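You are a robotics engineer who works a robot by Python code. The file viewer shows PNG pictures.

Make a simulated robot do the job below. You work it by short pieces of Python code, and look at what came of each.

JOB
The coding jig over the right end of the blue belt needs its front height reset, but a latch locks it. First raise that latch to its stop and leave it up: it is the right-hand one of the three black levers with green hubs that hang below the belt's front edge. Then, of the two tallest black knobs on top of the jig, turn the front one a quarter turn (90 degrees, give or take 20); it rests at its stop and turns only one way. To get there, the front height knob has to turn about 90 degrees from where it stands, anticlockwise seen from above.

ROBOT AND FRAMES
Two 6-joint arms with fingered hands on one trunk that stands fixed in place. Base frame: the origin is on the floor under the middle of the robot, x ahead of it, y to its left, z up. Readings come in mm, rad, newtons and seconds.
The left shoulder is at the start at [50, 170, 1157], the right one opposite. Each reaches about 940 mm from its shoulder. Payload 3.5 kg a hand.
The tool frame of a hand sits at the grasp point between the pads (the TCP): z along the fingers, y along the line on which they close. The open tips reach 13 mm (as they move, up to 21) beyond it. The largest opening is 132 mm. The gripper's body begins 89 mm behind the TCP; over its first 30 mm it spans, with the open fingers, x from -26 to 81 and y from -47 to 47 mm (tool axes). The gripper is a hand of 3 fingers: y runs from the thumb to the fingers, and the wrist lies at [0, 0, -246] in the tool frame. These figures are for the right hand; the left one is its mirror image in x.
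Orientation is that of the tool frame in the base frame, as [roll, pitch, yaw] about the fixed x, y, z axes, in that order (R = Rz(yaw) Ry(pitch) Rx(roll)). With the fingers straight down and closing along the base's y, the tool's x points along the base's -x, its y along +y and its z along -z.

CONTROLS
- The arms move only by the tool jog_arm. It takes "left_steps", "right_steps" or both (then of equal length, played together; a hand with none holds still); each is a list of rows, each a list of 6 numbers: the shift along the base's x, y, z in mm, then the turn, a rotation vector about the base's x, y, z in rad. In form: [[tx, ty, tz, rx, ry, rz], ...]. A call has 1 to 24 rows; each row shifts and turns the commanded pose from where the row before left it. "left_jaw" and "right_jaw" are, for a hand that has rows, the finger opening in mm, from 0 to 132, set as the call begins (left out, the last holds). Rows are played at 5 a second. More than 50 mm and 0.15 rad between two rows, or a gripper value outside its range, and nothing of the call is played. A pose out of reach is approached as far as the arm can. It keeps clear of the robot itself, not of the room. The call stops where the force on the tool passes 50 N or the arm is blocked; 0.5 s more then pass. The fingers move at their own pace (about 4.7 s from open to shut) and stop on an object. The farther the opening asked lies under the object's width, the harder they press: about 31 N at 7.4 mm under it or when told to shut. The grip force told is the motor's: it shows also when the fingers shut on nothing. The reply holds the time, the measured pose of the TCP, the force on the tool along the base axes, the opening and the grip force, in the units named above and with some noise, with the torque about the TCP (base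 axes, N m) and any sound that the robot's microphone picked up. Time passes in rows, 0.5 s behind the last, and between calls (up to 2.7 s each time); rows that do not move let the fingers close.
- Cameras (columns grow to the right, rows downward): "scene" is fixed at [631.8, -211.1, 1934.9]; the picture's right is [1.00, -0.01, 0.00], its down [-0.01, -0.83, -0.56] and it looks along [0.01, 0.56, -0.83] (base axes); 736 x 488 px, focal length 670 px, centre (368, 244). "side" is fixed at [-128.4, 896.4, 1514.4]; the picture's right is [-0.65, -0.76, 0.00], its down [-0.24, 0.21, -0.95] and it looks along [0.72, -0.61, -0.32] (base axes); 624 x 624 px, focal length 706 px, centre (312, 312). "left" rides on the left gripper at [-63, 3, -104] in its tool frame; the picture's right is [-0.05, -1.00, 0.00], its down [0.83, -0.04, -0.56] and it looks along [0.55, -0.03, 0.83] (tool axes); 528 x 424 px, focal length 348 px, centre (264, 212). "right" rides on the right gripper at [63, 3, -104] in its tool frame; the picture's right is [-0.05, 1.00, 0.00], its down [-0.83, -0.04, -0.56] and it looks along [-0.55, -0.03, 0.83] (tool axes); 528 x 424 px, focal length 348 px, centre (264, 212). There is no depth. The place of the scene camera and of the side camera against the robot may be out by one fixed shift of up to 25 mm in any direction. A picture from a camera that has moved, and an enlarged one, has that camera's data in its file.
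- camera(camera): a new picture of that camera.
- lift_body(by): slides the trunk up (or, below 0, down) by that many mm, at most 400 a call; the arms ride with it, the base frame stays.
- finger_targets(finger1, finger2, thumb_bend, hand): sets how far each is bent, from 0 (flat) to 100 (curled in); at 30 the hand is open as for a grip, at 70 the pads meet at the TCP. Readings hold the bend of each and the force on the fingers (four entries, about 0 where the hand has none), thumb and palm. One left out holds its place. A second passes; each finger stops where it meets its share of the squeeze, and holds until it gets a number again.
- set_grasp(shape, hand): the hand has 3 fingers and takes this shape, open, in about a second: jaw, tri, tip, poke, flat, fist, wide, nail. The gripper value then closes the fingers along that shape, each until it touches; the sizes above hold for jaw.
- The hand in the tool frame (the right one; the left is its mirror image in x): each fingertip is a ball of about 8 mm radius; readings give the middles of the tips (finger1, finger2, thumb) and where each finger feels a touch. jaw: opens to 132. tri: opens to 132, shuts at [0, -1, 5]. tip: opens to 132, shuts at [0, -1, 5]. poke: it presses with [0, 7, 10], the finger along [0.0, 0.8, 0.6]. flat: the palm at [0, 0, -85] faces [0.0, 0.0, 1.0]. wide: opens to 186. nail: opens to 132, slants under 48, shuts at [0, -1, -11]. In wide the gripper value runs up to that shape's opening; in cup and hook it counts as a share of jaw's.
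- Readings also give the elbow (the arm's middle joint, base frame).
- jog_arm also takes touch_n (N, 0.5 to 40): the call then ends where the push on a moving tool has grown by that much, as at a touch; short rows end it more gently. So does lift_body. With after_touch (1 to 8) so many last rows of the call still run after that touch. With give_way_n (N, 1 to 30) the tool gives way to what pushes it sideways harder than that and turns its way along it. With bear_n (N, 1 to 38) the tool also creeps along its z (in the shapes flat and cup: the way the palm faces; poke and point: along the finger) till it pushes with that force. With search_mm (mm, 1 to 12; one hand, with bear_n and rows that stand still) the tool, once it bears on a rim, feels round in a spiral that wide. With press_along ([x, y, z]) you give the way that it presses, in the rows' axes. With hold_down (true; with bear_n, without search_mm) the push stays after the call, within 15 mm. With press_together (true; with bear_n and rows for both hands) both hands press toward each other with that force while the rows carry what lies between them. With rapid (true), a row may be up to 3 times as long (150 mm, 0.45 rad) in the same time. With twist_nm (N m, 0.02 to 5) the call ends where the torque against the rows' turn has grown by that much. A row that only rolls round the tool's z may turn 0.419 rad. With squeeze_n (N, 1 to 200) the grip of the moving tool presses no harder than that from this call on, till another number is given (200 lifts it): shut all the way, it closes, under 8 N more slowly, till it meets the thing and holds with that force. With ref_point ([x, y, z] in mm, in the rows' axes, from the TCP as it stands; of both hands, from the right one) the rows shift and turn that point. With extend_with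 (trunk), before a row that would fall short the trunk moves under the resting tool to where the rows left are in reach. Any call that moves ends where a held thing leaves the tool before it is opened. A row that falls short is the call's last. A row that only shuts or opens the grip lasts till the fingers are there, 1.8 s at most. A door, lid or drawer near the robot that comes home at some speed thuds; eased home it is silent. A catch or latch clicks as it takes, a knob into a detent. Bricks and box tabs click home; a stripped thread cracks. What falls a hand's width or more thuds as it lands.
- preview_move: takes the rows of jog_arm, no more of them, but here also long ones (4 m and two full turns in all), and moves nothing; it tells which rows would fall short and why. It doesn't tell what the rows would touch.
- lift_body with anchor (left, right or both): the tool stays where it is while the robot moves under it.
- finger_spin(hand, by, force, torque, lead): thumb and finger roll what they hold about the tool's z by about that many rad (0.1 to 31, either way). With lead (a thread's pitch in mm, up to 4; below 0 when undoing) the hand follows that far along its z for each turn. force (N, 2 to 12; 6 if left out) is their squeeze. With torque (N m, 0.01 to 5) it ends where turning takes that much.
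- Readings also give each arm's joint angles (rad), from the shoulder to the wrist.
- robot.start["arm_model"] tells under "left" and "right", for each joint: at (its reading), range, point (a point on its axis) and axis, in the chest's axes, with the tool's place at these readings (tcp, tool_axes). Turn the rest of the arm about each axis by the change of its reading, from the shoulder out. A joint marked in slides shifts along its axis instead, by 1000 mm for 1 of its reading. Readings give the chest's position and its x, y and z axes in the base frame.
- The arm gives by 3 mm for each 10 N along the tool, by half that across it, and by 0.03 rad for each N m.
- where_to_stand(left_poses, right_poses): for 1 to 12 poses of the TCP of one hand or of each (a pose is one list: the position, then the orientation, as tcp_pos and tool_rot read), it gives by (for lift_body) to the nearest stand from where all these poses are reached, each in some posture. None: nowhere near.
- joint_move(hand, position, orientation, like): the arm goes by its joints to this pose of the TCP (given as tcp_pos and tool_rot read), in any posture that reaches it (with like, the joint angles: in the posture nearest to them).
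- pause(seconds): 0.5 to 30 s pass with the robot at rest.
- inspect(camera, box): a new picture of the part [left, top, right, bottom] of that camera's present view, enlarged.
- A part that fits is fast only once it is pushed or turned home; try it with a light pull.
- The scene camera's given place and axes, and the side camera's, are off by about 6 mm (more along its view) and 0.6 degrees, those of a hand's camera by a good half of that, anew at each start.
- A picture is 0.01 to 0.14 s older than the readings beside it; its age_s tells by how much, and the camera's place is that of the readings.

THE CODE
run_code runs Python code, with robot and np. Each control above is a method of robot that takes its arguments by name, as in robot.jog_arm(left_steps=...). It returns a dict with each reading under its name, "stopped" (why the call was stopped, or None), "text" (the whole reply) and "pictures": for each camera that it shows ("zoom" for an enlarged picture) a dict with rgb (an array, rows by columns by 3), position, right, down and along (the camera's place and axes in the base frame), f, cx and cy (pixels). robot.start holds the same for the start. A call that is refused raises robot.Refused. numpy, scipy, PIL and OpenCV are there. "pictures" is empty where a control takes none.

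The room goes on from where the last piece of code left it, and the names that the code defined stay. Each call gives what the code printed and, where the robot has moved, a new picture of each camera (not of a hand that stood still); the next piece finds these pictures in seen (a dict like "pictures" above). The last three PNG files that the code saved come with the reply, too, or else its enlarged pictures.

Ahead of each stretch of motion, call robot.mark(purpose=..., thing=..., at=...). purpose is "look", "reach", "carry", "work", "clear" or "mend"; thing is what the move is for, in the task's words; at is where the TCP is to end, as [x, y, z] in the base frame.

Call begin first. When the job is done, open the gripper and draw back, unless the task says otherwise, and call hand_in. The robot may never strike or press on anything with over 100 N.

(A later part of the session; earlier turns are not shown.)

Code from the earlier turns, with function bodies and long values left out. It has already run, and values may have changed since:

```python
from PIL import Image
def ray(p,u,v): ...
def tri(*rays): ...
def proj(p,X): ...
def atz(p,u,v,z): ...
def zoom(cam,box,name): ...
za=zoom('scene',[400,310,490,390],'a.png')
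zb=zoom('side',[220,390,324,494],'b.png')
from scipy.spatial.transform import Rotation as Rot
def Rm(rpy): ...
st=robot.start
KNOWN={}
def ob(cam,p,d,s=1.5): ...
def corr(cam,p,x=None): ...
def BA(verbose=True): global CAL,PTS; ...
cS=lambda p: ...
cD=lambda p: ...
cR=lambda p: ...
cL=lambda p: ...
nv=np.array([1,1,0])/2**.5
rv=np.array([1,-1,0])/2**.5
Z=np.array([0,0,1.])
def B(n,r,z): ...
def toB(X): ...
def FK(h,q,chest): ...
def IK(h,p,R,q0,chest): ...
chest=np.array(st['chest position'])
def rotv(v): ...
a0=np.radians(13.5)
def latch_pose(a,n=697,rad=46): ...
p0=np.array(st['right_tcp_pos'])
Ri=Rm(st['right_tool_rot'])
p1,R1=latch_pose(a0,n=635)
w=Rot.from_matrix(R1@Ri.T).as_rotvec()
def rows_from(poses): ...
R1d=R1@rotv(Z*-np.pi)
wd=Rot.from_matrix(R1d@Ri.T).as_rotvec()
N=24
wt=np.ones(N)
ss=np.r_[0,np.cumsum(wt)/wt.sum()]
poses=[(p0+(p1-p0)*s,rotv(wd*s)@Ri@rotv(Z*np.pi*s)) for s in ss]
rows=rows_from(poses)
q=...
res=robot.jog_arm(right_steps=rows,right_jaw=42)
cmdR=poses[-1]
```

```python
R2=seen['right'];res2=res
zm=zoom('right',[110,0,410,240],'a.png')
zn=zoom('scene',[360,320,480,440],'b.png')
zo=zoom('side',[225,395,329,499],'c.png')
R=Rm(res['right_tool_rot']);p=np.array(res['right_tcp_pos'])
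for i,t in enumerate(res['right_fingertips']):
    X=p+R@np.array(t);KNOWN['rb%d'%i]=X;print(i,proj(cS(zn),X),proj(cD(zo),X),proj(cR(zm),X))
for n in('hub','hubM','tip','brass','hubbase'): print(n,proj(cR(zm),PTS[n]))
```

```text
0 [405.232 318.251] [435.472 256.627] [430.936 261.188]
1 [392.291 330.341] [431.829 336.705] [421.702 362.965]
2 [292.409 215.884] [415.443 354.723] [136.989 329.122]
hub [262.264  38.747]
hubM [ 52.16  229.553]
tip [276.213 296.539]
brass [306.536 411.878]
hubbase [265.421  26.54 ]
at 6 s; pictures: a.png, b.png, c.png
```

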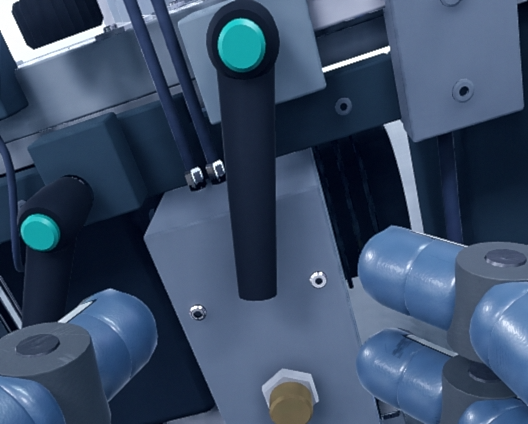

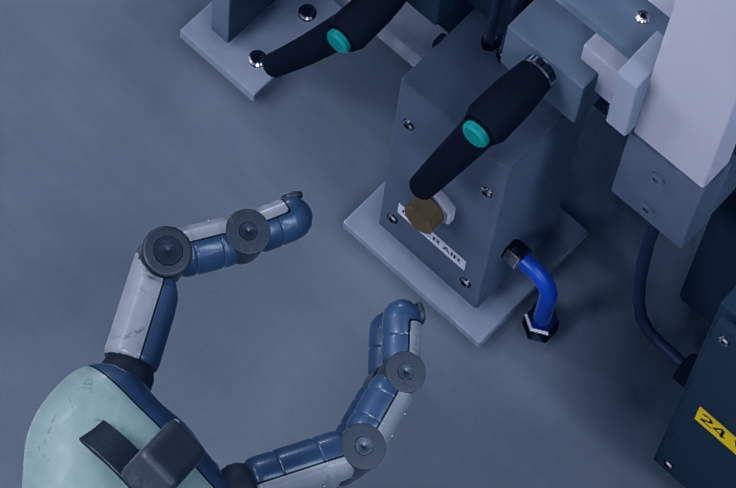

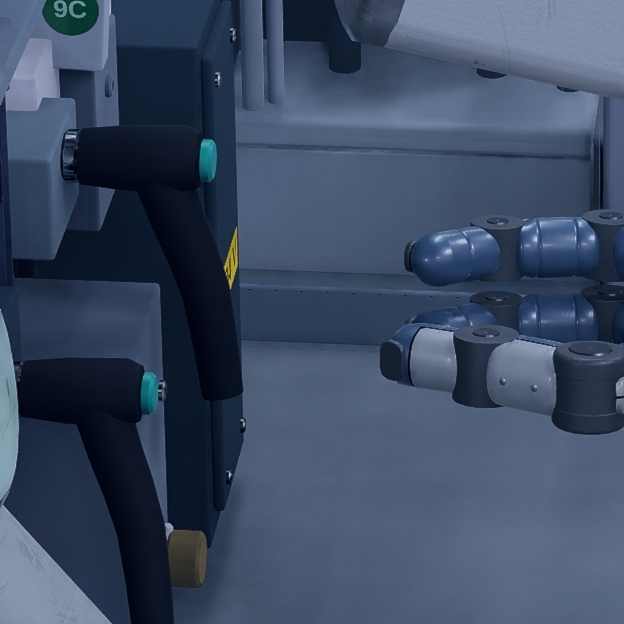

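```python
ob('right',zm,{'rb0':(398,264),'rb1':(392,365),'rb2':(117,331)},3)
ob('right',zm,{'hub':(241,45),'hubM':(38,232),'brass':(291,406),'aTL':(197,312),'aTR':(318,280)},1.2)
ob('right',zm,{'tip':(258,295)},2)
ob('right',R2,{'vTL':(504,16),'aBL':(266,284),'aBR':(323,272)},1)
ob('scene',za,{'aTL':(275,247),'aTR':(392,348),'aBL':(251,388)},2);ob('scene',zn,{'aBR':(465,283)},2);ob('side',zb,{'aTR':(191,420)},2)
ob('scene',zn,{'rb0':(402,318),'rb2':(292,215)},2.5)
ob('side',zo,{'rb0':(438,259),'rb2':(418,352)},3)
BA()
for n in('hub','hubbase','tip','hubM','hubL','brass','aTL','aTR','aBL','aBR','kF','kB','vTL','vTR'): print(n,toB(PTS[n]))
print(toB(res['right_tcp_pos']),toB(cmdR[0]))
```

```text
cost 24.729271145389554 shift [-11.639 -12.082  -2.82 ]
[[ 0.404 -0.959  0.146  0.007 -0.007 -0.005]
 [ 2.078  0.623  1.076  0.002  0.002  0.002]
 [-0.322  0.937 -0.221 -0.002 -0.    -0.001]
 [ 5.459  1.321 -5.12  -0.002 -0.011  0.001]]
aBL [724.8 289.7 775.3]
aBR [756.2 258.3 775.2]
aTL [725.2 289.9 872. ]
aTR [756.5 258.6 871.9]
b1 [182.6 794.  746.7]
b2 [ 72.2 846.2 757.8]
brass [732.1 264.5 831.5]
hub [743.8 247.9 948.3]
hubL [593.4 450.1 918.4]
hubM [693.3 305.7 917.7]
hubbase [772.4 276.4 948.2]
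kB [ 941.2  360.6 1219.5]
kF [ 844.2  262.3 1222.5]
tip [729.  256.3 882. ]
vBL [839.1 176.2 772.2]
vBR [861.7 153.6 772.2]
vTL [839.2 176.1 914.9]
vTR [861.5 153.6 914.9]
y1a [149.9 624.7 788.8]
y1b [183.7 592.6 786.1]
y2a [289.8 486.1 784.5]
y2b [325.8 449.7 786.7]
hub [701.2 350.7 948.3]
hubbase [741.6 350.7 948.2]
tip [696.7 334.2 882. ]
hubM [706.4 274.1 917.7]
hubL [737.8 101.3 918.4]
brass [704.7 330.6 831.5]
aTL [717.8 307.8 872. ]
aTR [717.8 352.  871.9]
aBL [717.4 307.7 775.3]
aBR [717.4 352.1 775.2]
kF [ 782.4  411.4 1222.5]
kB [ 920.5  410.6 1219.5]
vTL [717.9 468.9 914.9]
vTR [717.8 500.5 914.9]
[634.3 342.8 902.7] [635.  340.5 903.3]
at 6 s; pictures: none, as the robot has not moved
```

```python
hub=PTS['hub'].copy();a0=np.radians(14)
def cur(res,h): return np.array(res[h+'_tcp_pos']),Rm(res[h+'_tool_rot'])
def interp(A,Bp,ss):
    w=Rot.from_matrix(Bp[1]@A[1].T).as_rotvec()
    return [(A[0]+(Bp[0]-A[0])*s,rotv(w*s)@A[1]) for s in ss]
def show(res,h):
    print('stopped',res['stopped'])
    other='left' if h=='right' else 'right'
    print('\n'.join(l for l in res['text'].split('\n') if not l.startswith((other,'chest a','trunk'))))
    print('bench',toB(res[h+'_tcp_pos']))
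rows=rows_from(interp(cur(res,'right'),latch_pose(a0),[0,.2,.45,.7,.9,1]))
res=robot.jog_arm(right_steps=rows,right_jaw=26);show(res,'right');print(toB(latch_pose(a0)[0]))
zn2=zoom('scene',[390,310,490,410],'b.png')
zo2=zoom('side',[225,395,329,499],'c.png')
```

```text
stopped None
time_s: 7.4
right_tcp_pos: [732.1, 253.1, 904.1]
right_tool_rot: [-1.576, -1.332, -0.782]
right_contact_force: [-0.7, 0.4, -0.7]
right_torque: [0.0, 0.01, 0.02]
right_width: 25.0
right_finger_force: 0.0
right_shape: jaw
right_bend: [62.0, 62.0, 62.0]
right_finger forces: [0.0, 0.0, 0.0, 0.0, 0.1, 0.0]
right_fingertips: [[11.0, 20.5, 4.6], [-12.3, 20.7, 4.8], [0.6, -21.8, 4.0]]
right_joint angles: [-0.456, 1.154, 0.0, 0.199, 2.442, -0.525, -0.703]
right_elbow: [475.6, 39.9, 947.1]
right joints allow a turn about the tool's z of: [3.665, -2.269]
chest position: [-0.3, 1.2, 1156.4]
bench [696.6 338.7 904.1]
[697.  339.6 903.7]
at 7 s; pictures: scene, right, side, b.png, c.png
```

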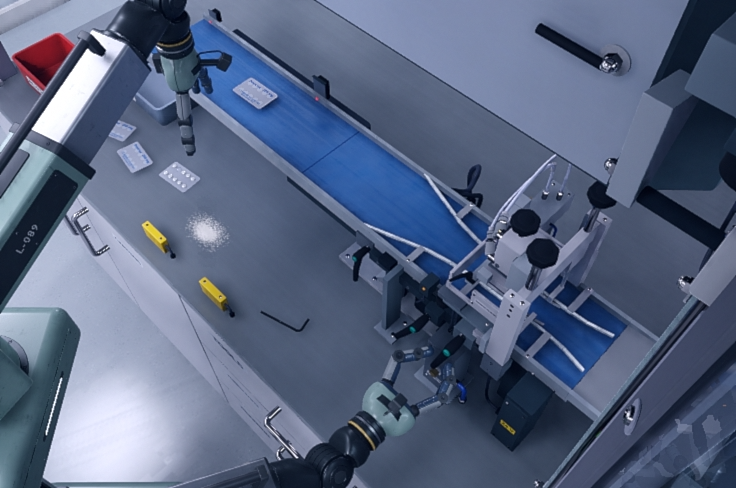

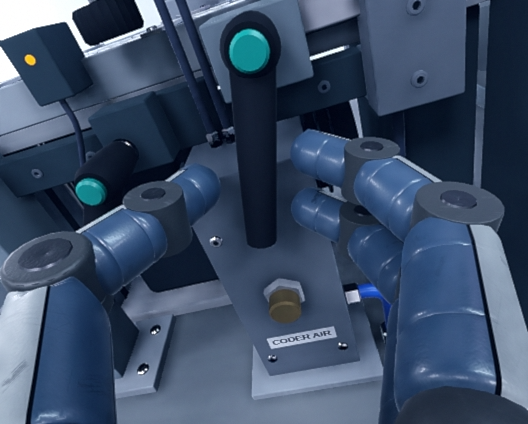

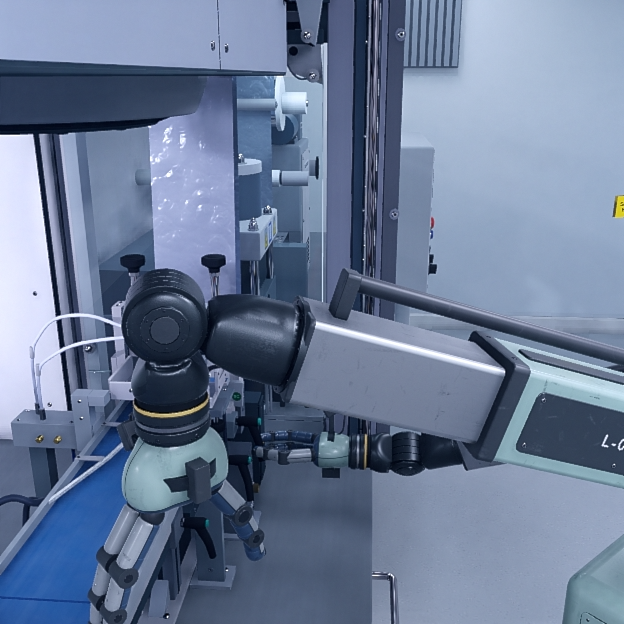

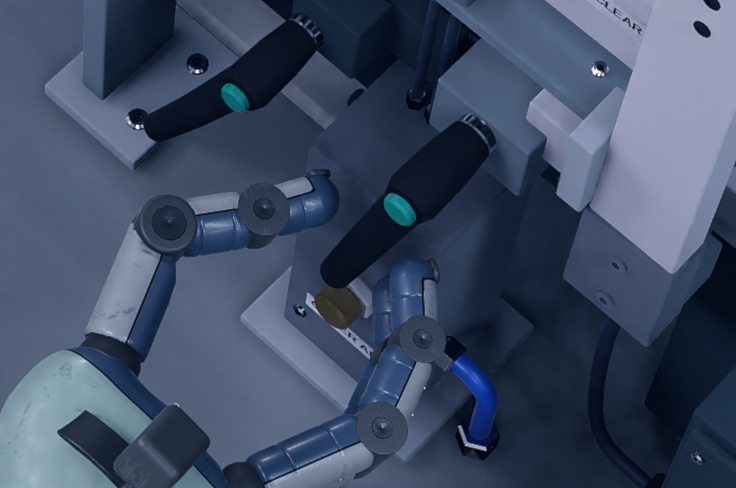

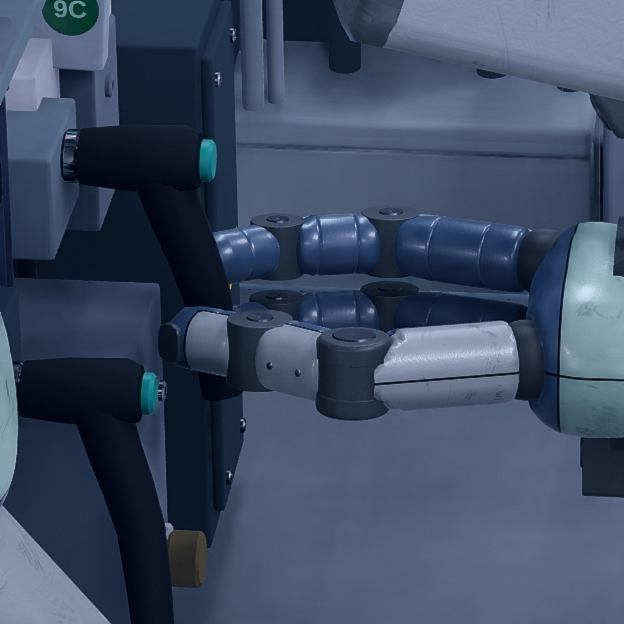

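```python
R3=seen['right']
robot.mark(purpose='work',thing='latch: grip and raise it to its stop',at=latch_pose(np.radians(95))[0].round(0).tolist())
res=robot.jog_arm(right_steps=[[0]*6],right_jaw=0,squeeze_n=15);show(res,'right')
print(proj(cR(R3),hub),proj(cR(R3),PTS['hubM']),proj(cR(R3),PTS['tip']))
```

```text
stopped None
time_s: 8.8
right_tcp_pos: [732.8, 255.1, 905.9]
right_tool_rot: [-1.575, -1.332, -0.784]
right_contact_force: [1.6, 0.3, -0.2]
right_mean force: [0.58, -0.34, 0.04]
right_torque: [0.05, 0.0, -0.01]
right_width: 9.5
right_finger_force: 14.8
right_shape: jaw
right_bend: [67.0, 68.0, 67.0]
right_finger forces: [7.5, 6.3, 0.0, 0.0, 12.2, 0.0]
right_fingertips: [[12.6, 13.1, 4.9], [-12.0, 12.0, 5.4], [0.5, -12.3, 3.9]]
right_touch: [[11.5, 7.3, 5.8], [-11.0, 5.6, 3.8], [0.5, -6.1, 3.8]]
right_joint angles: [-0.456, 1.154, 0.0, 0.199, 2.443, -0.525, -0.705]
right_elbow: [475.6, 39.9, 947.1]
right joints allow a turn about the tool's z of: [3.665, -2.269]
chest position: [-0.1, 1.2, 1156.4]
bench [698.6 337.8 905.9]
[245.987  56.562] [ 87.982 194.7  ] [259.427 243.667]
at 9 s; pictures: scene, right, side
```

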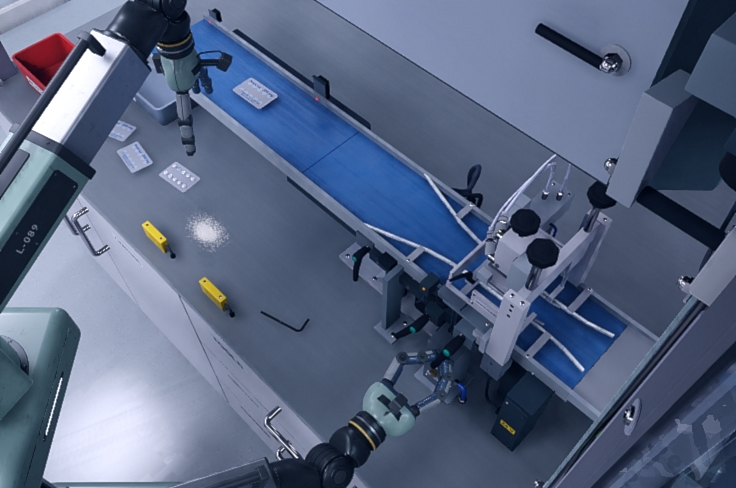

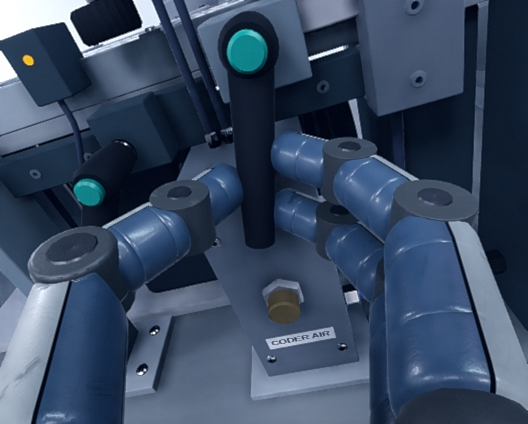

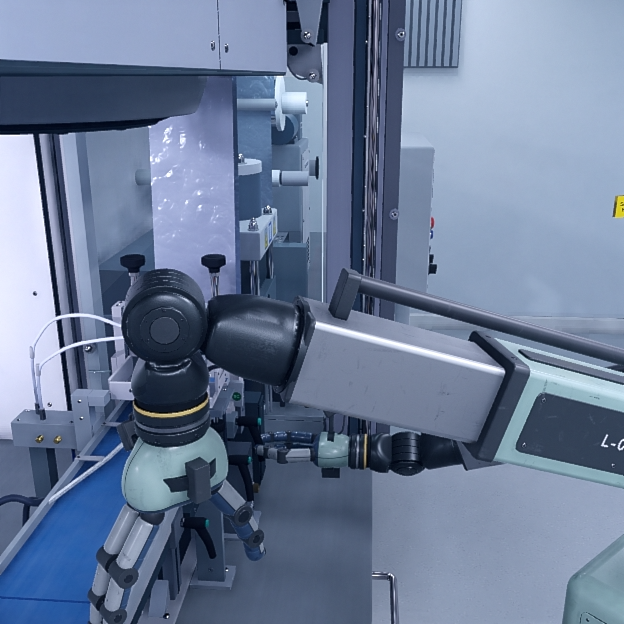

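```python
def arc_rows(p,c,axis,angs):
    ps=[c+rotv(axis*a)@(p-c) for a in np.r_[0,np.cumsum(angs)]]
    return [list(map(float,np.r_[ps[i+1]-ps[i],axis*a])) for i,a in enumerate(angs)]
def lat_state(res):
    p,R=cur(res,'right');x=R[:,0];a=np.degrees(np.arctan2(x@rv,x[2]))
    F=np.array(res['right_contact_force']);T=np.array(res['right_torque'])
    print('hand angle',round(a,1),'F tool',R.T@F,'torque about hub',((T+np.cross((p-hub)/1000,F))@nv).round(3))
    return a
pg=B(697.6,338.8,904.5)
res=robot.jog_arm(right_steps=arc_rows(pg,hub,nv,[.03,.04,.04,.04,.05,.05,.05,.05]),touch_n=9);show(res,'right');lat_state(res)
```

```text
stopped stopped in row 6 (right hand): the force on the tool changed by as much as was asked; the commanded pose now lies on the row's line, as far along as the tool got
time_s: 10.6
right_tcp_pos: [732.1, 253.4, 904.8]
right_tool_rot: [-1.58, -1.189, -0.787]
right_contact_force: [1.4, -2.1, -2.2]
right_torque: [-0.08, -0.09, 0.01]
right_width: 7.8
right_finger_force: 14.9
right_shape: jaw
right_bend: [67.0, 66.0, 68.0]
right_finger forces: [7.4, 9.1, 0.0, 0.0, 14.6, 0.1]
right_fingertips: [[12.6, 13.1, 4.9], [-11.5, 15.0, 5.6], [0.1, -10.4, 4.2]]
right_touch: [[12.0, 7.5, 6.0], [-12.0, 9.8, 2.7], [2.0, -4.9, 4.3]]
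right_joint angles: [-0.461, 1.154, 0.0, 0.197, 2.459, -0.515, -0.574]
right_elbow: [474.3, 41.1, 947.6]
right joints allow a turn about the tool's z of: [3.491, -2.443]
chest position: [0.0, 1.1, 1156.4]
stopped in row 6 (right hand): the force on the tool changed by as much as was asked; the commanded pose now lies on the row's line, as far along as the tool got
bench [696.9 338.5 904.8]
hand angle 21.9 F tool [-1.119  3.121 -0.462] torque about hub -0.255
at 11 s; pictures: scene, right, side
```

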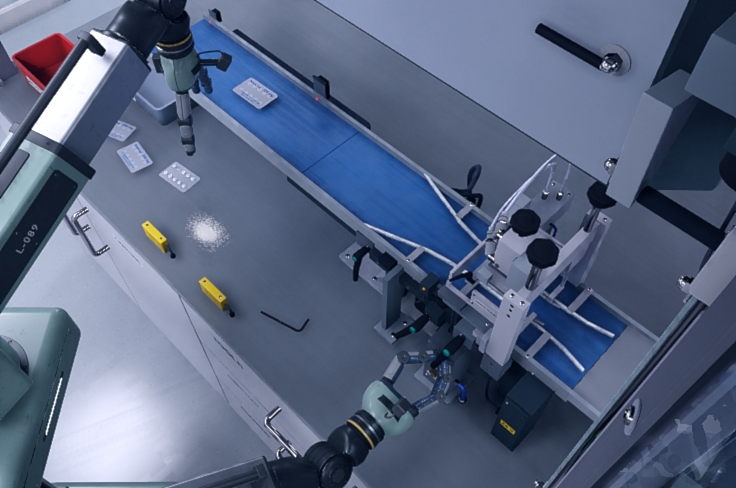

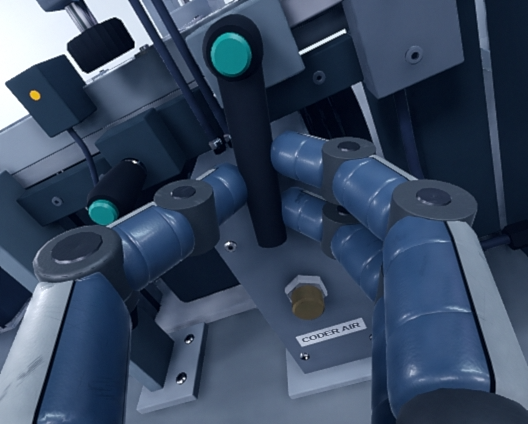

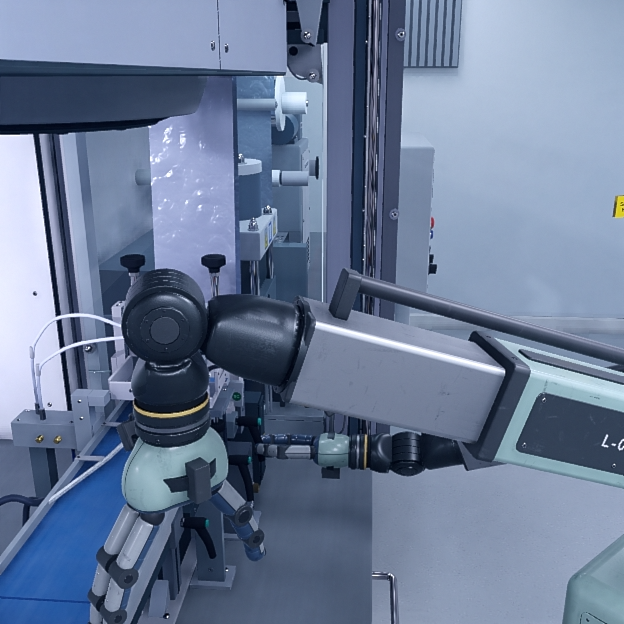

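```python
c=cur(res,'right')
ps=[c]+[latch_pose(np.radians(a),n=697,rad=45.3) for a in (14,12,9.5,7,4,1,-2,-5,-8)]
ps[0]=(B(697,338.5,904.7),c[1])
rows=rows_from(ps);print(np.array(rows))
res=robot.jog_arm(right_steps=rows,touch_n=12);show(res,'right');lat_state(res)
```

```text
[[ 0.865 -0.865 -0.322 -0.095 -0.099  0.01 ]
 [ 1.089 -1.089 -0.356 -0.025 -0.025  0.   ]
 [ 1.373 -1.373 -0.369 -0.031 -0.031 -0.   ]
 [ 1.383 -1.383 -0.284 -0.031 -0.031  0.   ]
 [ 1.669 -1.669 -0.227 -0.037 -0.037  0.   ]
 [ 1.675 -1.675 -0.103 -0.037 -0.037  0.   ]
 [ 1.677 -1.677  0.021 -0.037 -0.037 -0.   ]
 [ 1.674 -1.674  0.145 -0.037 -0.037  0.   ]
 [ 1.666 -1.666  0.268 -0.037 -0.037 -0.   ]]
stopped None
time_s: 12.8
right_tcp_pos: [744.0, 242.5, 902.9]
right_tool_rot: [1.567, -1.44, 2.368]
right_contact_force: [-0.8, 0.7, -0.3]
right_torque: [0.02, -0.01, 0.02]
right_width: 9.8
right_finger_force: 14.9
right_shape: jaw
right_bend: [67.0, 69.0, 67.0]
right_finger forces: [6.5, 5.8, 0.1, 0.0, 13.5, 0.0]
right_fingertips: [[12.3, 11.8, 4.7], [-12.0, 9.6, 4.7], [0.0, -14.5, 4.0]]
right_touch: [[11.4, 7.0, 6.8], [-11.5, 3.7, 4.0], [-0.4, -8.4, 4.0]]
right_joint angles: [-0.426, 1.155, 0.0, 0.204, 2.386, -0.546, -1.021]
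right_elbow: [487.4, 30.2, 943.7]
right joints allow a turn about the tool's z of: [4.014, -1.92]
chest position: [-0.3, 1.1, 1156.4]
bench [697.6 354.6 902.9]
hand angle -7.5 F tool [-0.159 -1.091 -0.062] torque about hub 0.056
at 13 s; pictures: scene, right, side
```

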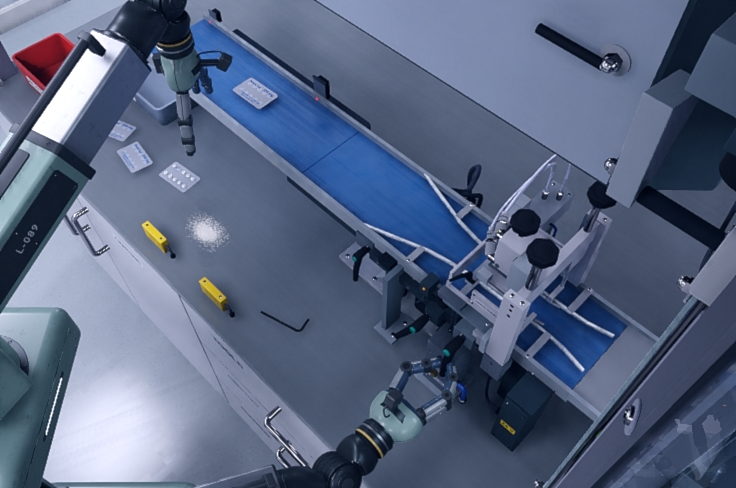

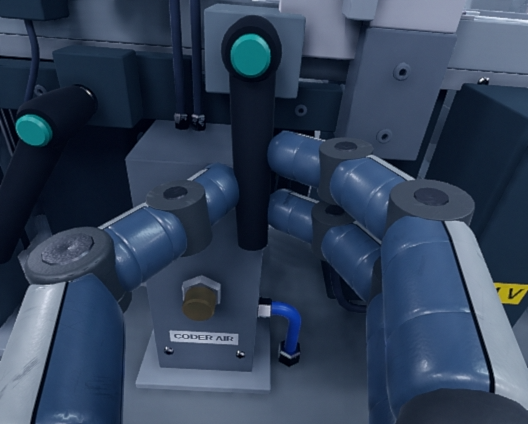

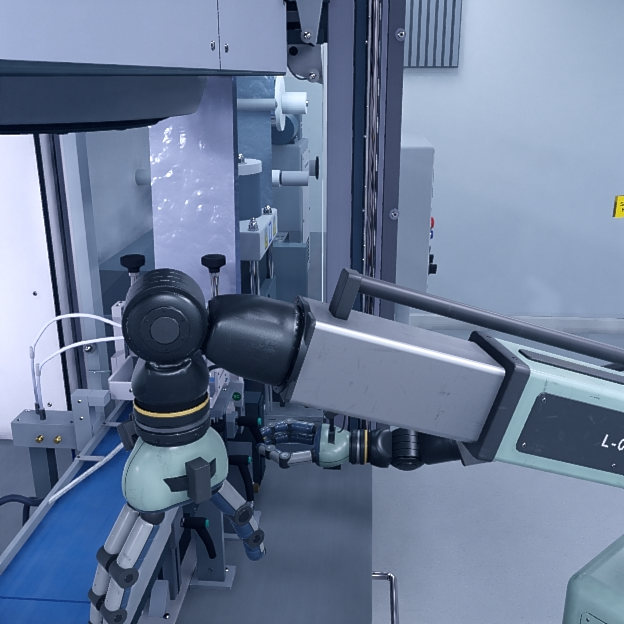

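```python
robot.mark(purpose='work',thing='latch: raise it to its stop',at=latch_pose(np.radians(-80))[0].round(0).tolist())
ps=[latch_pose(np.radians(-8-4*i),n=697,rad=45.3) for i in range(25)]
res=robot.jog_arm(right_steps=rows_from(ps),touch_n=9);show(res,'right');lat_state(res)
zn3=zoom('scene',[400,300,500,400],'b.png')
```

```text
stopped stopped in row 15 (right hand): the force on the tool changed by as much as was asked; the commanded pose now lies on the row's line, as far along as the tool got
time_s: 16.3
right_tcp_pos: [767.8, 217.7, 924.9]
right_tool_rot: [1.583, -0.521, 2.353]
right_contact_force: [0.0, 1.2, -4.8]
right_torque: [0.02, 0.01, 0.03]
right_width: 10.7
right_finger_force: 14.9
right_shape: jaw
right_bend: [68.0, 69.0, 66.0]
right_finger forces: [6.0, 4.0, 0.1, 0.0, 15.0, 0.0]
right_fingertips: [[12.3, 11.8, 4.7], [-11.8, 9.7, 4.5], [0.0, -14.5, 4.0]]
right_touch: [[10.7, 6.6, 6.4], [-10.9, 3.7, 4.5], [-0.3, -8.0, 3.9]]
right_joint angles: [-0.375, 1.197, 0.0, 0.206, 2.251, -0.543, -1.812]
right_elbow: [506.8, 8.6, 962.6]
right joints allow a turn about the tool's z of: [4.712, -1.222]
chest position: [0.2, 1.4, 1156.4]
stopped in row 15 (right hand): the force on the tool changed by as much as was asked; the commanded pose now lies on the row's line, as far along as the tool got
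bench [696.9 389.  924.9]
hand angle -60.1 F tool [-1.651 -4.576  0.902] torque about hub 0.225
at 16 s; pictures: scene, right, side, b.png
```

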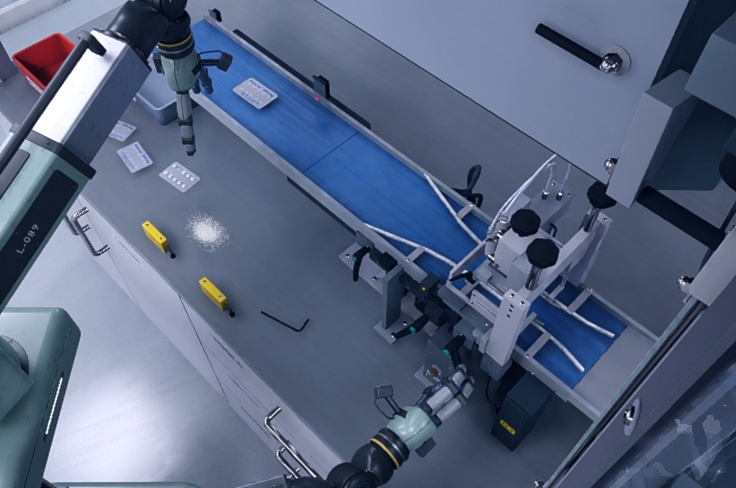

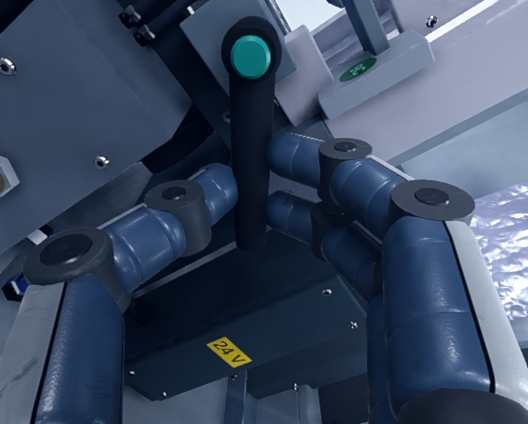

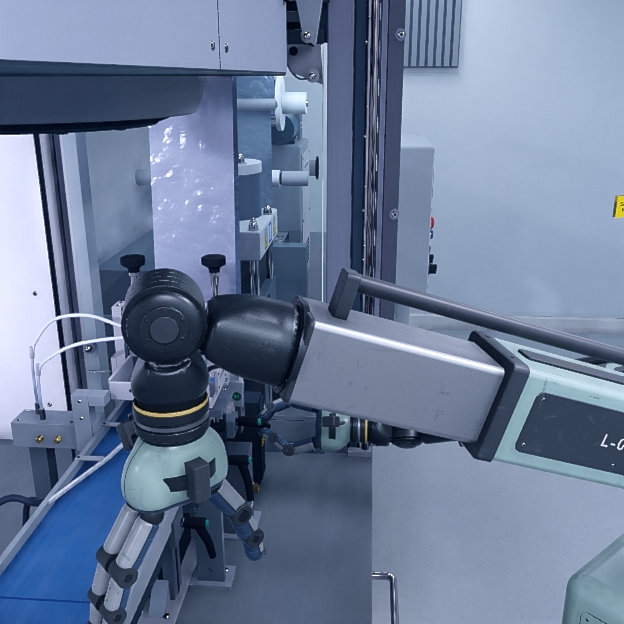

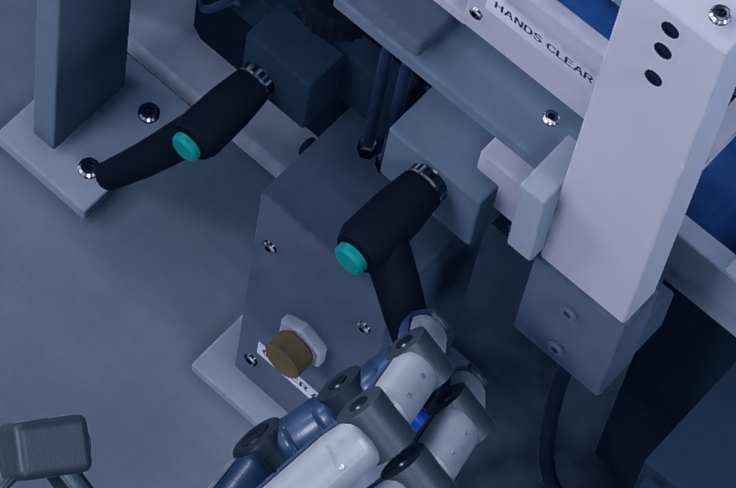

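```python
zo3=zoom('side',[225,395,329,499],'c.png')
pc=np.array(res['right_tcp_pos'])-115*nv
robot.mark(purpose='clear',thing='latch',at=pc.round(0).tolist())
rows=[[0]*6]+[list(map(float,np.r_[-nv*d,0,0,0])) for d in (8,17,28,32,22,8)]
res=robot.jog_arm(right_steps=rows,right_jaw=30);show(res,'right')
zn4=zoom('scene',[400,300,500,400],'b.png')
zo4=zoom('side',[225,395,329,499],'c.png')
zk0=zoom('scene',[500,205,580,285],'a.png')
```

```text
stopped None
time_s: 18.9
right_tcp_pos: [685.7, 136.2, 927.3]
right_tool_rot: [1.58, -0.518, 2.354]
right_contact_force: [0.3, -0.1, 0.4]
right_torque: [0.03, 0.01, 0.01]
right_width: 30.4
right_finger_force: 0.1
right_shape: jaw
right_bend: [61.0, 61.0, 60.0]
right_finger forces: [0.0, 0.1, 0.1, 0.1, 0.0, 0.0]
right_fingertips: [[12.4, 22.0, 4.8], [-11.3, 23.0, 5.1], [-0.7, -24.2, 3.7]]
right_joint angles: [-0.278, 1.129, 0.0, 0.112, 2.215, -0.656, -1.813]
right_elbow: [426.9, -63.7, 972.1]
right joints allow a turn about the tool's z of: [4.712, -1.222]
chest position: [-0.3, 1.1, 1156.4]
bench [581.2 388.6 927.3]
at 19 s; pictures: scene, right, side, b.png, c.png, a.png
```

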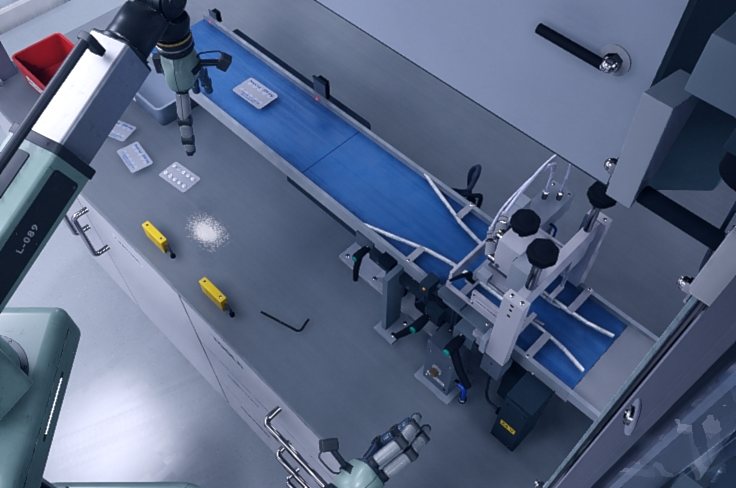

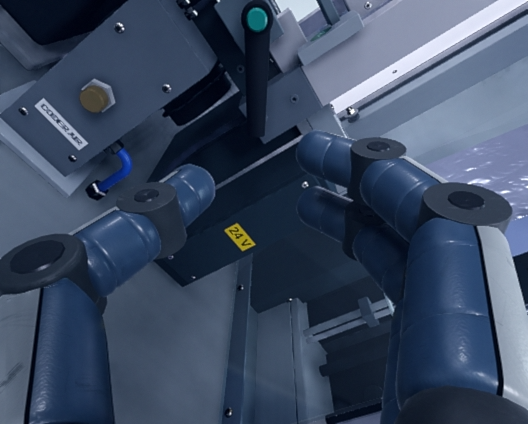

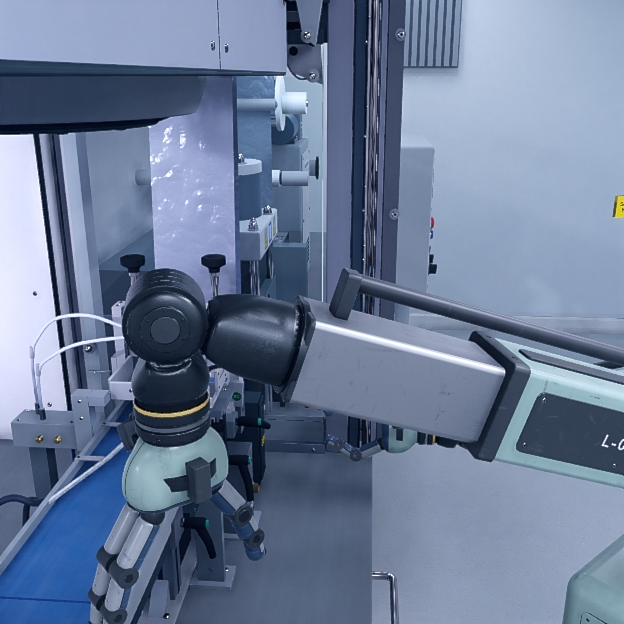

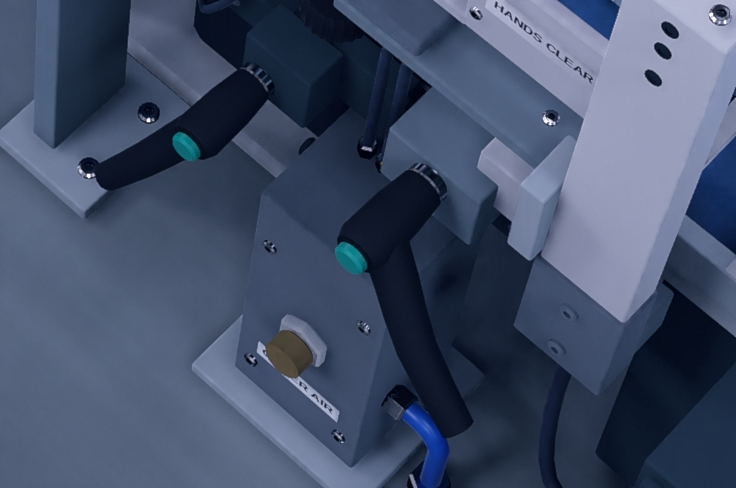

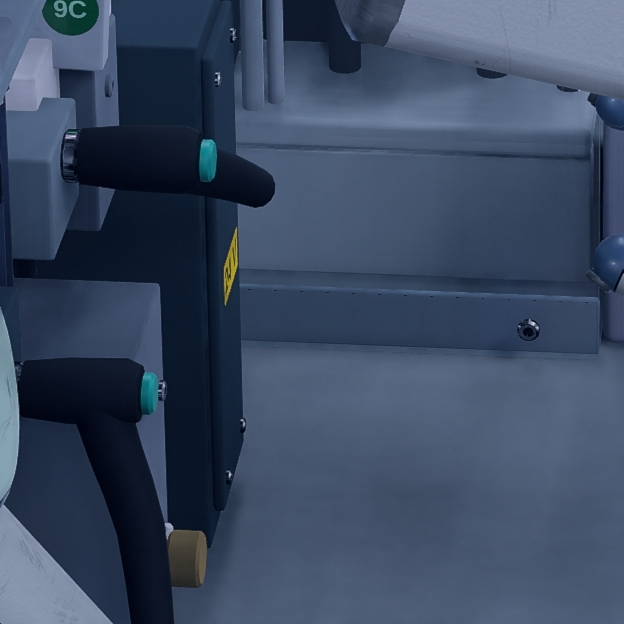

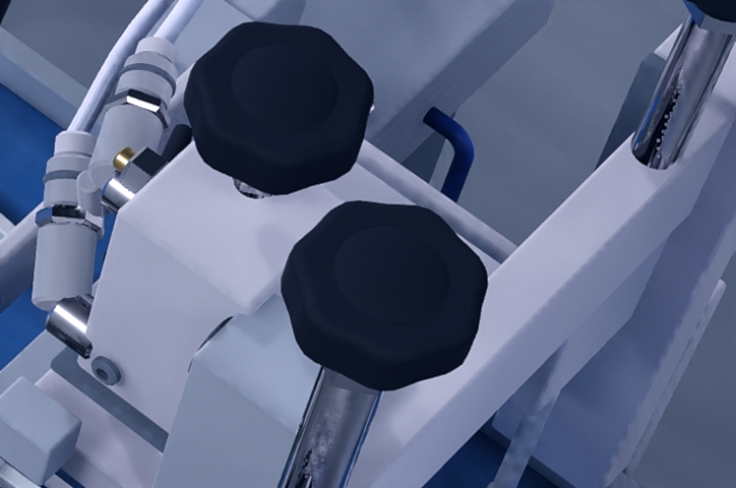

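```python
import cv2
def atn(p,u,v,n):
    o,d=ray(p,u,v);return o+d*(n-o@nv)/(d@nv)
t=atn(cS(zn4),459,426,696.7)-hub;print('latch angle',np.degrees(np.arctan2(t@rv,-t[2])),np.hypot(t@rv,t[2]))
t=atn(cR(seen['right']),257,134,696.7)-atn(cR(seen['right']),257,20,701.2);print('latch angle',np.degrees(np.arctan2(t@rv,-t[2])),np.hypot(t@rv,t[2]))
zs0=zoom('side',[175,230,255,310],'c.png')
kF=PTS['kF'];print(proj(cS(zk0),kF),proj(cD(zs0),kF))
def rect(p,c,half=35,s=8,gam=.45):
    g=np.arange(-half,half,1/s);X,Y=np.meshgrid(g,-g)
    P=np.stack([c[0]+X,c[1]+Y,np.full_like(X,c[2])],-1).reshape(-1,3)
    uv=proj(p,P).reshape(len(g),len(g),2).astype(np.float32)
    im=cv2.remap(p['rgb'],uv[...,0],uv[...,1],cv2.INTER_LINEAR)
    return np.clip(im.astype(float)*4,0,255).astype(np.uint8)
Image.fromarray(rect(cS(zk0),kF-[0,0,2])).save('a.png')
Image.fromarray((255*(zs0['rgb']/255)**.5).astype(np.uint8)).save('c.png')
```

```text
latch angle 57.44320373182221 66.76173650901026
latch angle 56.33324455724627 66.95969225461953
[389.07 269.76] [301.244 204.654]
at 19 s; pictures: a.png, c.png
```

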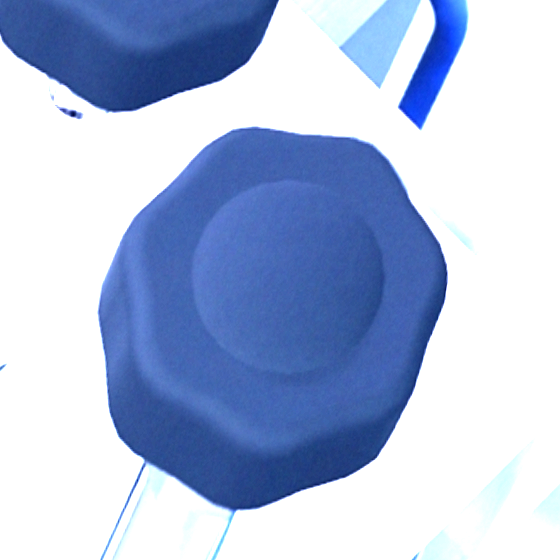

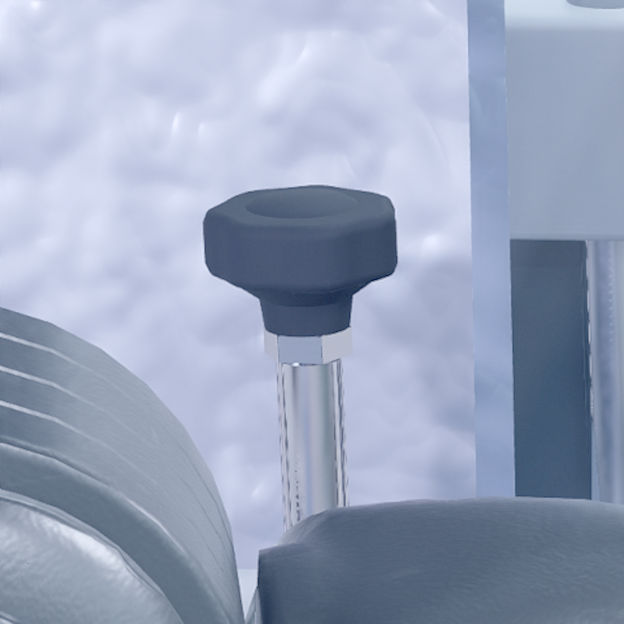

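```python
Rdown=np.diag([-1.,1,-1])
kc=kF+[0.3,-0.3,-6.8]
TH=np.radians(65);AZ0=np.radians(-37)
def knob_pose(az,back=0,th=None):
    th=TH if th is None else th
    R=rotv(Z*az)@rotv(np.array([0,-th,0]))@Rdown
    return kc-R@np.array([0,0,4.5+back]),R
A=cur(res,'left');Pp=knob_pose(AZ0,65)
wA=A[0]-246*A[1][:,2];wB=Pp[0]-246*Pp[1][:,2]
wt=np.array([.3,.6,.9]+[1]*12+[.9,.6,.3]);ss=np.r_[0,np.cumsum(wt)/wt.sum()]
posesL=[]
for s in ss:
    R=rotv(Z*AZ0*s)@rotv(np.array([0,-TH*s,0]))@Rdown
    posesL.append((wA+(wB-wA)*s+246*R[:,2],R))
rowsL=rows_from(posesL);print(np.max([np.linalg.norm(r[:3]) for r in rowsL]),np.max([np.linalg.norm(r[3:]) for r in rowsL]))
q=res['left_joint angles']
turn=[knob_pose(AZ0+np.radians(a)) for a in (0,20,40,60,80,98)]
for p,R in posesL[::2]+turn:
    q,ok=IK('left',p,R,q,chest);print(q,ok,toB(p),toB(p-246*R[:,2]))
print(robot.preview_move(left_steps=rows_from(posesL+turn))['text'])
```

```text
40.854159607561016 0.08367400877478647
[ 1.054  1.892  0.     0.15   0.    -1.893  0.517] True [ 676.5 -228.3 1091.2] [ 676.5 -228.3 1337.2]
[ 1.015  1.894  0.     0.148  0.06  -1.862  0.537] True [ 691.2 -195.9 1092.4] [ 680.3 -207.7 1337.9]
[ 0.933  1.897  0.     0.149  0.181 -1.791  0.571] True [ 719.2 -125.2 1098.4] [ 688.4 -164.2 1339.3]
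[ 0.847  1.897  0.     0.153  0.304 -1.711  0.596] True [ 743.4  -48.4 1109.7] [ 696.8 -118.5 1340.8]
[ 0.763  1.895  0.     0.16   0.424 -1.626  0.608] True [ 761.7   29.5 1125.8] [ 705.3  -72.7 1342.4]
[ 0.682  1.892  0.     0.172  0.544 -1.54   0.607] True [ 773.9  107.1 1146.6] [ 713.8  -26.9 1343.9]
[ 0.604  1.886  0.     0.186  0.667 -1.457  0.591] True [ 780.   182.9 1171.5] [ 722.3   18.9 1345.4]
[ 0.531  1.88   0.     0.204  0.795 -1.378  0.56 ] True [ 780.6  255.5 1200. ] [ 730.8   64.6 1346.9]
[ 0.466  1.872  0.     0.223  0.924 -1.312  0.519] True [ 776.8  320.4 1230.1] [ 738.8  108.1 1348.4]
[ 0.437  1.869  0.     0.234  0.987 -1.284  0.495] True [ 773.7  349.5 1245.1] [ 742.6  128.7 1349.1]
[ 0.357  1.817  0.     0.255  0.966 -1.192  0.495] True [ 781.9  407.8 1217.6] [ 750.8  187.  1321.6]
[ 0.268  1.839  0.     0.201  0.672 -0.894  0.848] True [ 780.5  408.3 1217.6] [ 675.9  211.4 1321.6]
[ 0.14   1.85   0.     0.176  0.121 -0.721  1.443] True [ 779.4  409.1 1217.6] [ 613.7  260.  1321.6]
[ 0.005  1.845  0.     0.188 -0.504 -0.808  2.11 ] True [ 778.7  410.3 1217.6] [ 571.9  326.8 1321.6]
[-0.1    1.826  0.     0.233 -0.882 -1.079  2.541] True [ 778.4  411.7 1217.6] [ 555.5  403.9 1321.6]
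[-0.155  1.804  0.     0.292 -1.054 -1.364  2.775] False [ 778.5  413.  1217.6] [ 564.2  474.4 1321.6]
left hand would fall short: row 24 (row 24: joint 3 at its end (1 is at the shoulder); short by 1.0 mm and 0.07 rad; no clear posture reaches the last pose from here; it does with the tool turned by [-0.105, -0.192, -0.471] rad about the base axes; with extend_with the robot looks for a place from which the rows are in reach)
left fingertips at the last pose, as now bent (base frame): [[782.0, 301.0, 1227.0], [777.0, 293.0, 1206.0], [910.0, 224.0, 1217.0]]
at 19 s; pictures: scene, side
```

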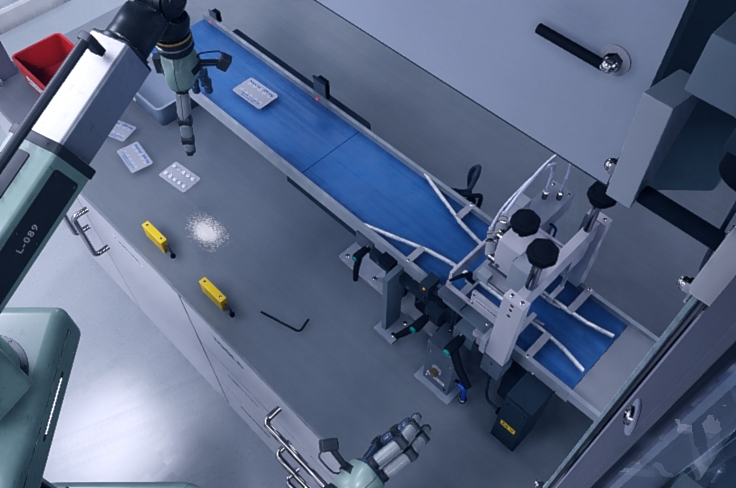

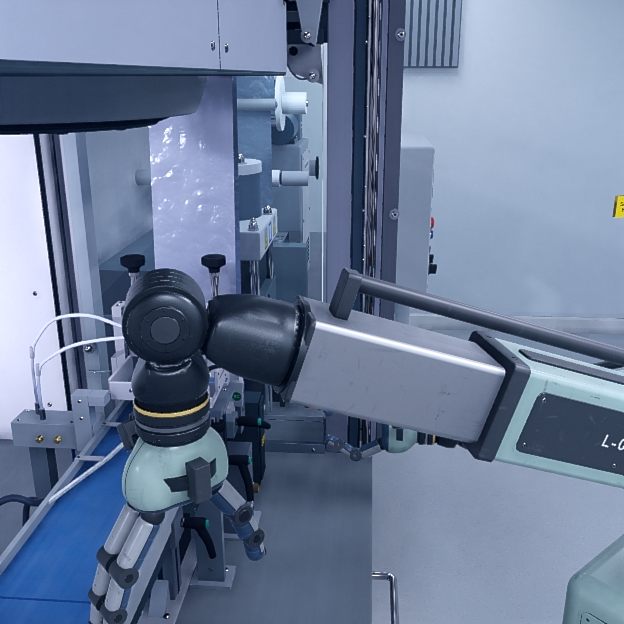

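```python
AZ0=np.radians(-40)
Pp=knob_pose(AZ0,65);wB=Pp[0]-246*Pp[1][:,2]
posesL=[]
for s in ss:
    R=rotv(Z*AZ0*s)@rotv(np.array([0,-TH*s,0]))@Rdown
    posesL.append((wA+(wB-wA)*s+246*R[:,2],R))
turn=[knob_pose(AZ0+np.radians(a)) for a in (0,20,40,60,80,95)]
pv=robot.preview_move(left_steps=rows_from(posesL+turn))['text'];print(pv)
if 'every row is in reach' in pv:
    robot.mark(purpose='reach',thing='front height knob',at=knob_pose(AZ0)[0].round(0).tolist())
    res=robot.jog_arm(left_steps=rows_from(posesL),left_jaw=62);show(res,'left');print(toB(Pp[0]))
    zp=zoom('scene',[440,180,580,300],'b.png')
    zq=zoom('side',[120,200,280,360],'c.png')
```

```text
every row is in reach
left fingertips at the last pose, as now bent (base frame): [[787.0, 308.0, 1227.0], [781.0, 300.0, 1206.0], [905.0, 217.0, 1217.0]]
stopped None
time_s: 23.1
left_tcp_pos: [796.6, 302.8, 1245.0]
left_tool_rot: [-3.133, 1.133, 2.445]
left_contact_force: [1.1, -0.1, 0.5]
left_torque: [-0.02, 0.04, 0.02]
left_width: 60.9
left_finger_force: 0.1
left_shape: jaw
left_bend: [52.0, 52.0, 52.0]
left_finger forces: [0.0, 0.0, 0.0, 0.1, 0.0, 0.1]
left_fingertips: [[-12.0, 38.4, 5.3], [12.3, 38.8, 4.5], [-0.2, -40.2, 4.4]]
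left_joint angles: [0.445, 1.866, 0.0, 0.248, 1.014, -1.335, 0.461]
left_elbow: [539.1, 401.0, 1323.2]
left joints allow a turn about the tool's z of: [3.316, -2.443]
chest position: [0.1, 0.7, 1156.4]
bench [ 777.4  349.2 1245. ]
[ 776.9  349.1 1245.1]
at 23 s; pictures: scene, left, side, b.png, c.png
```

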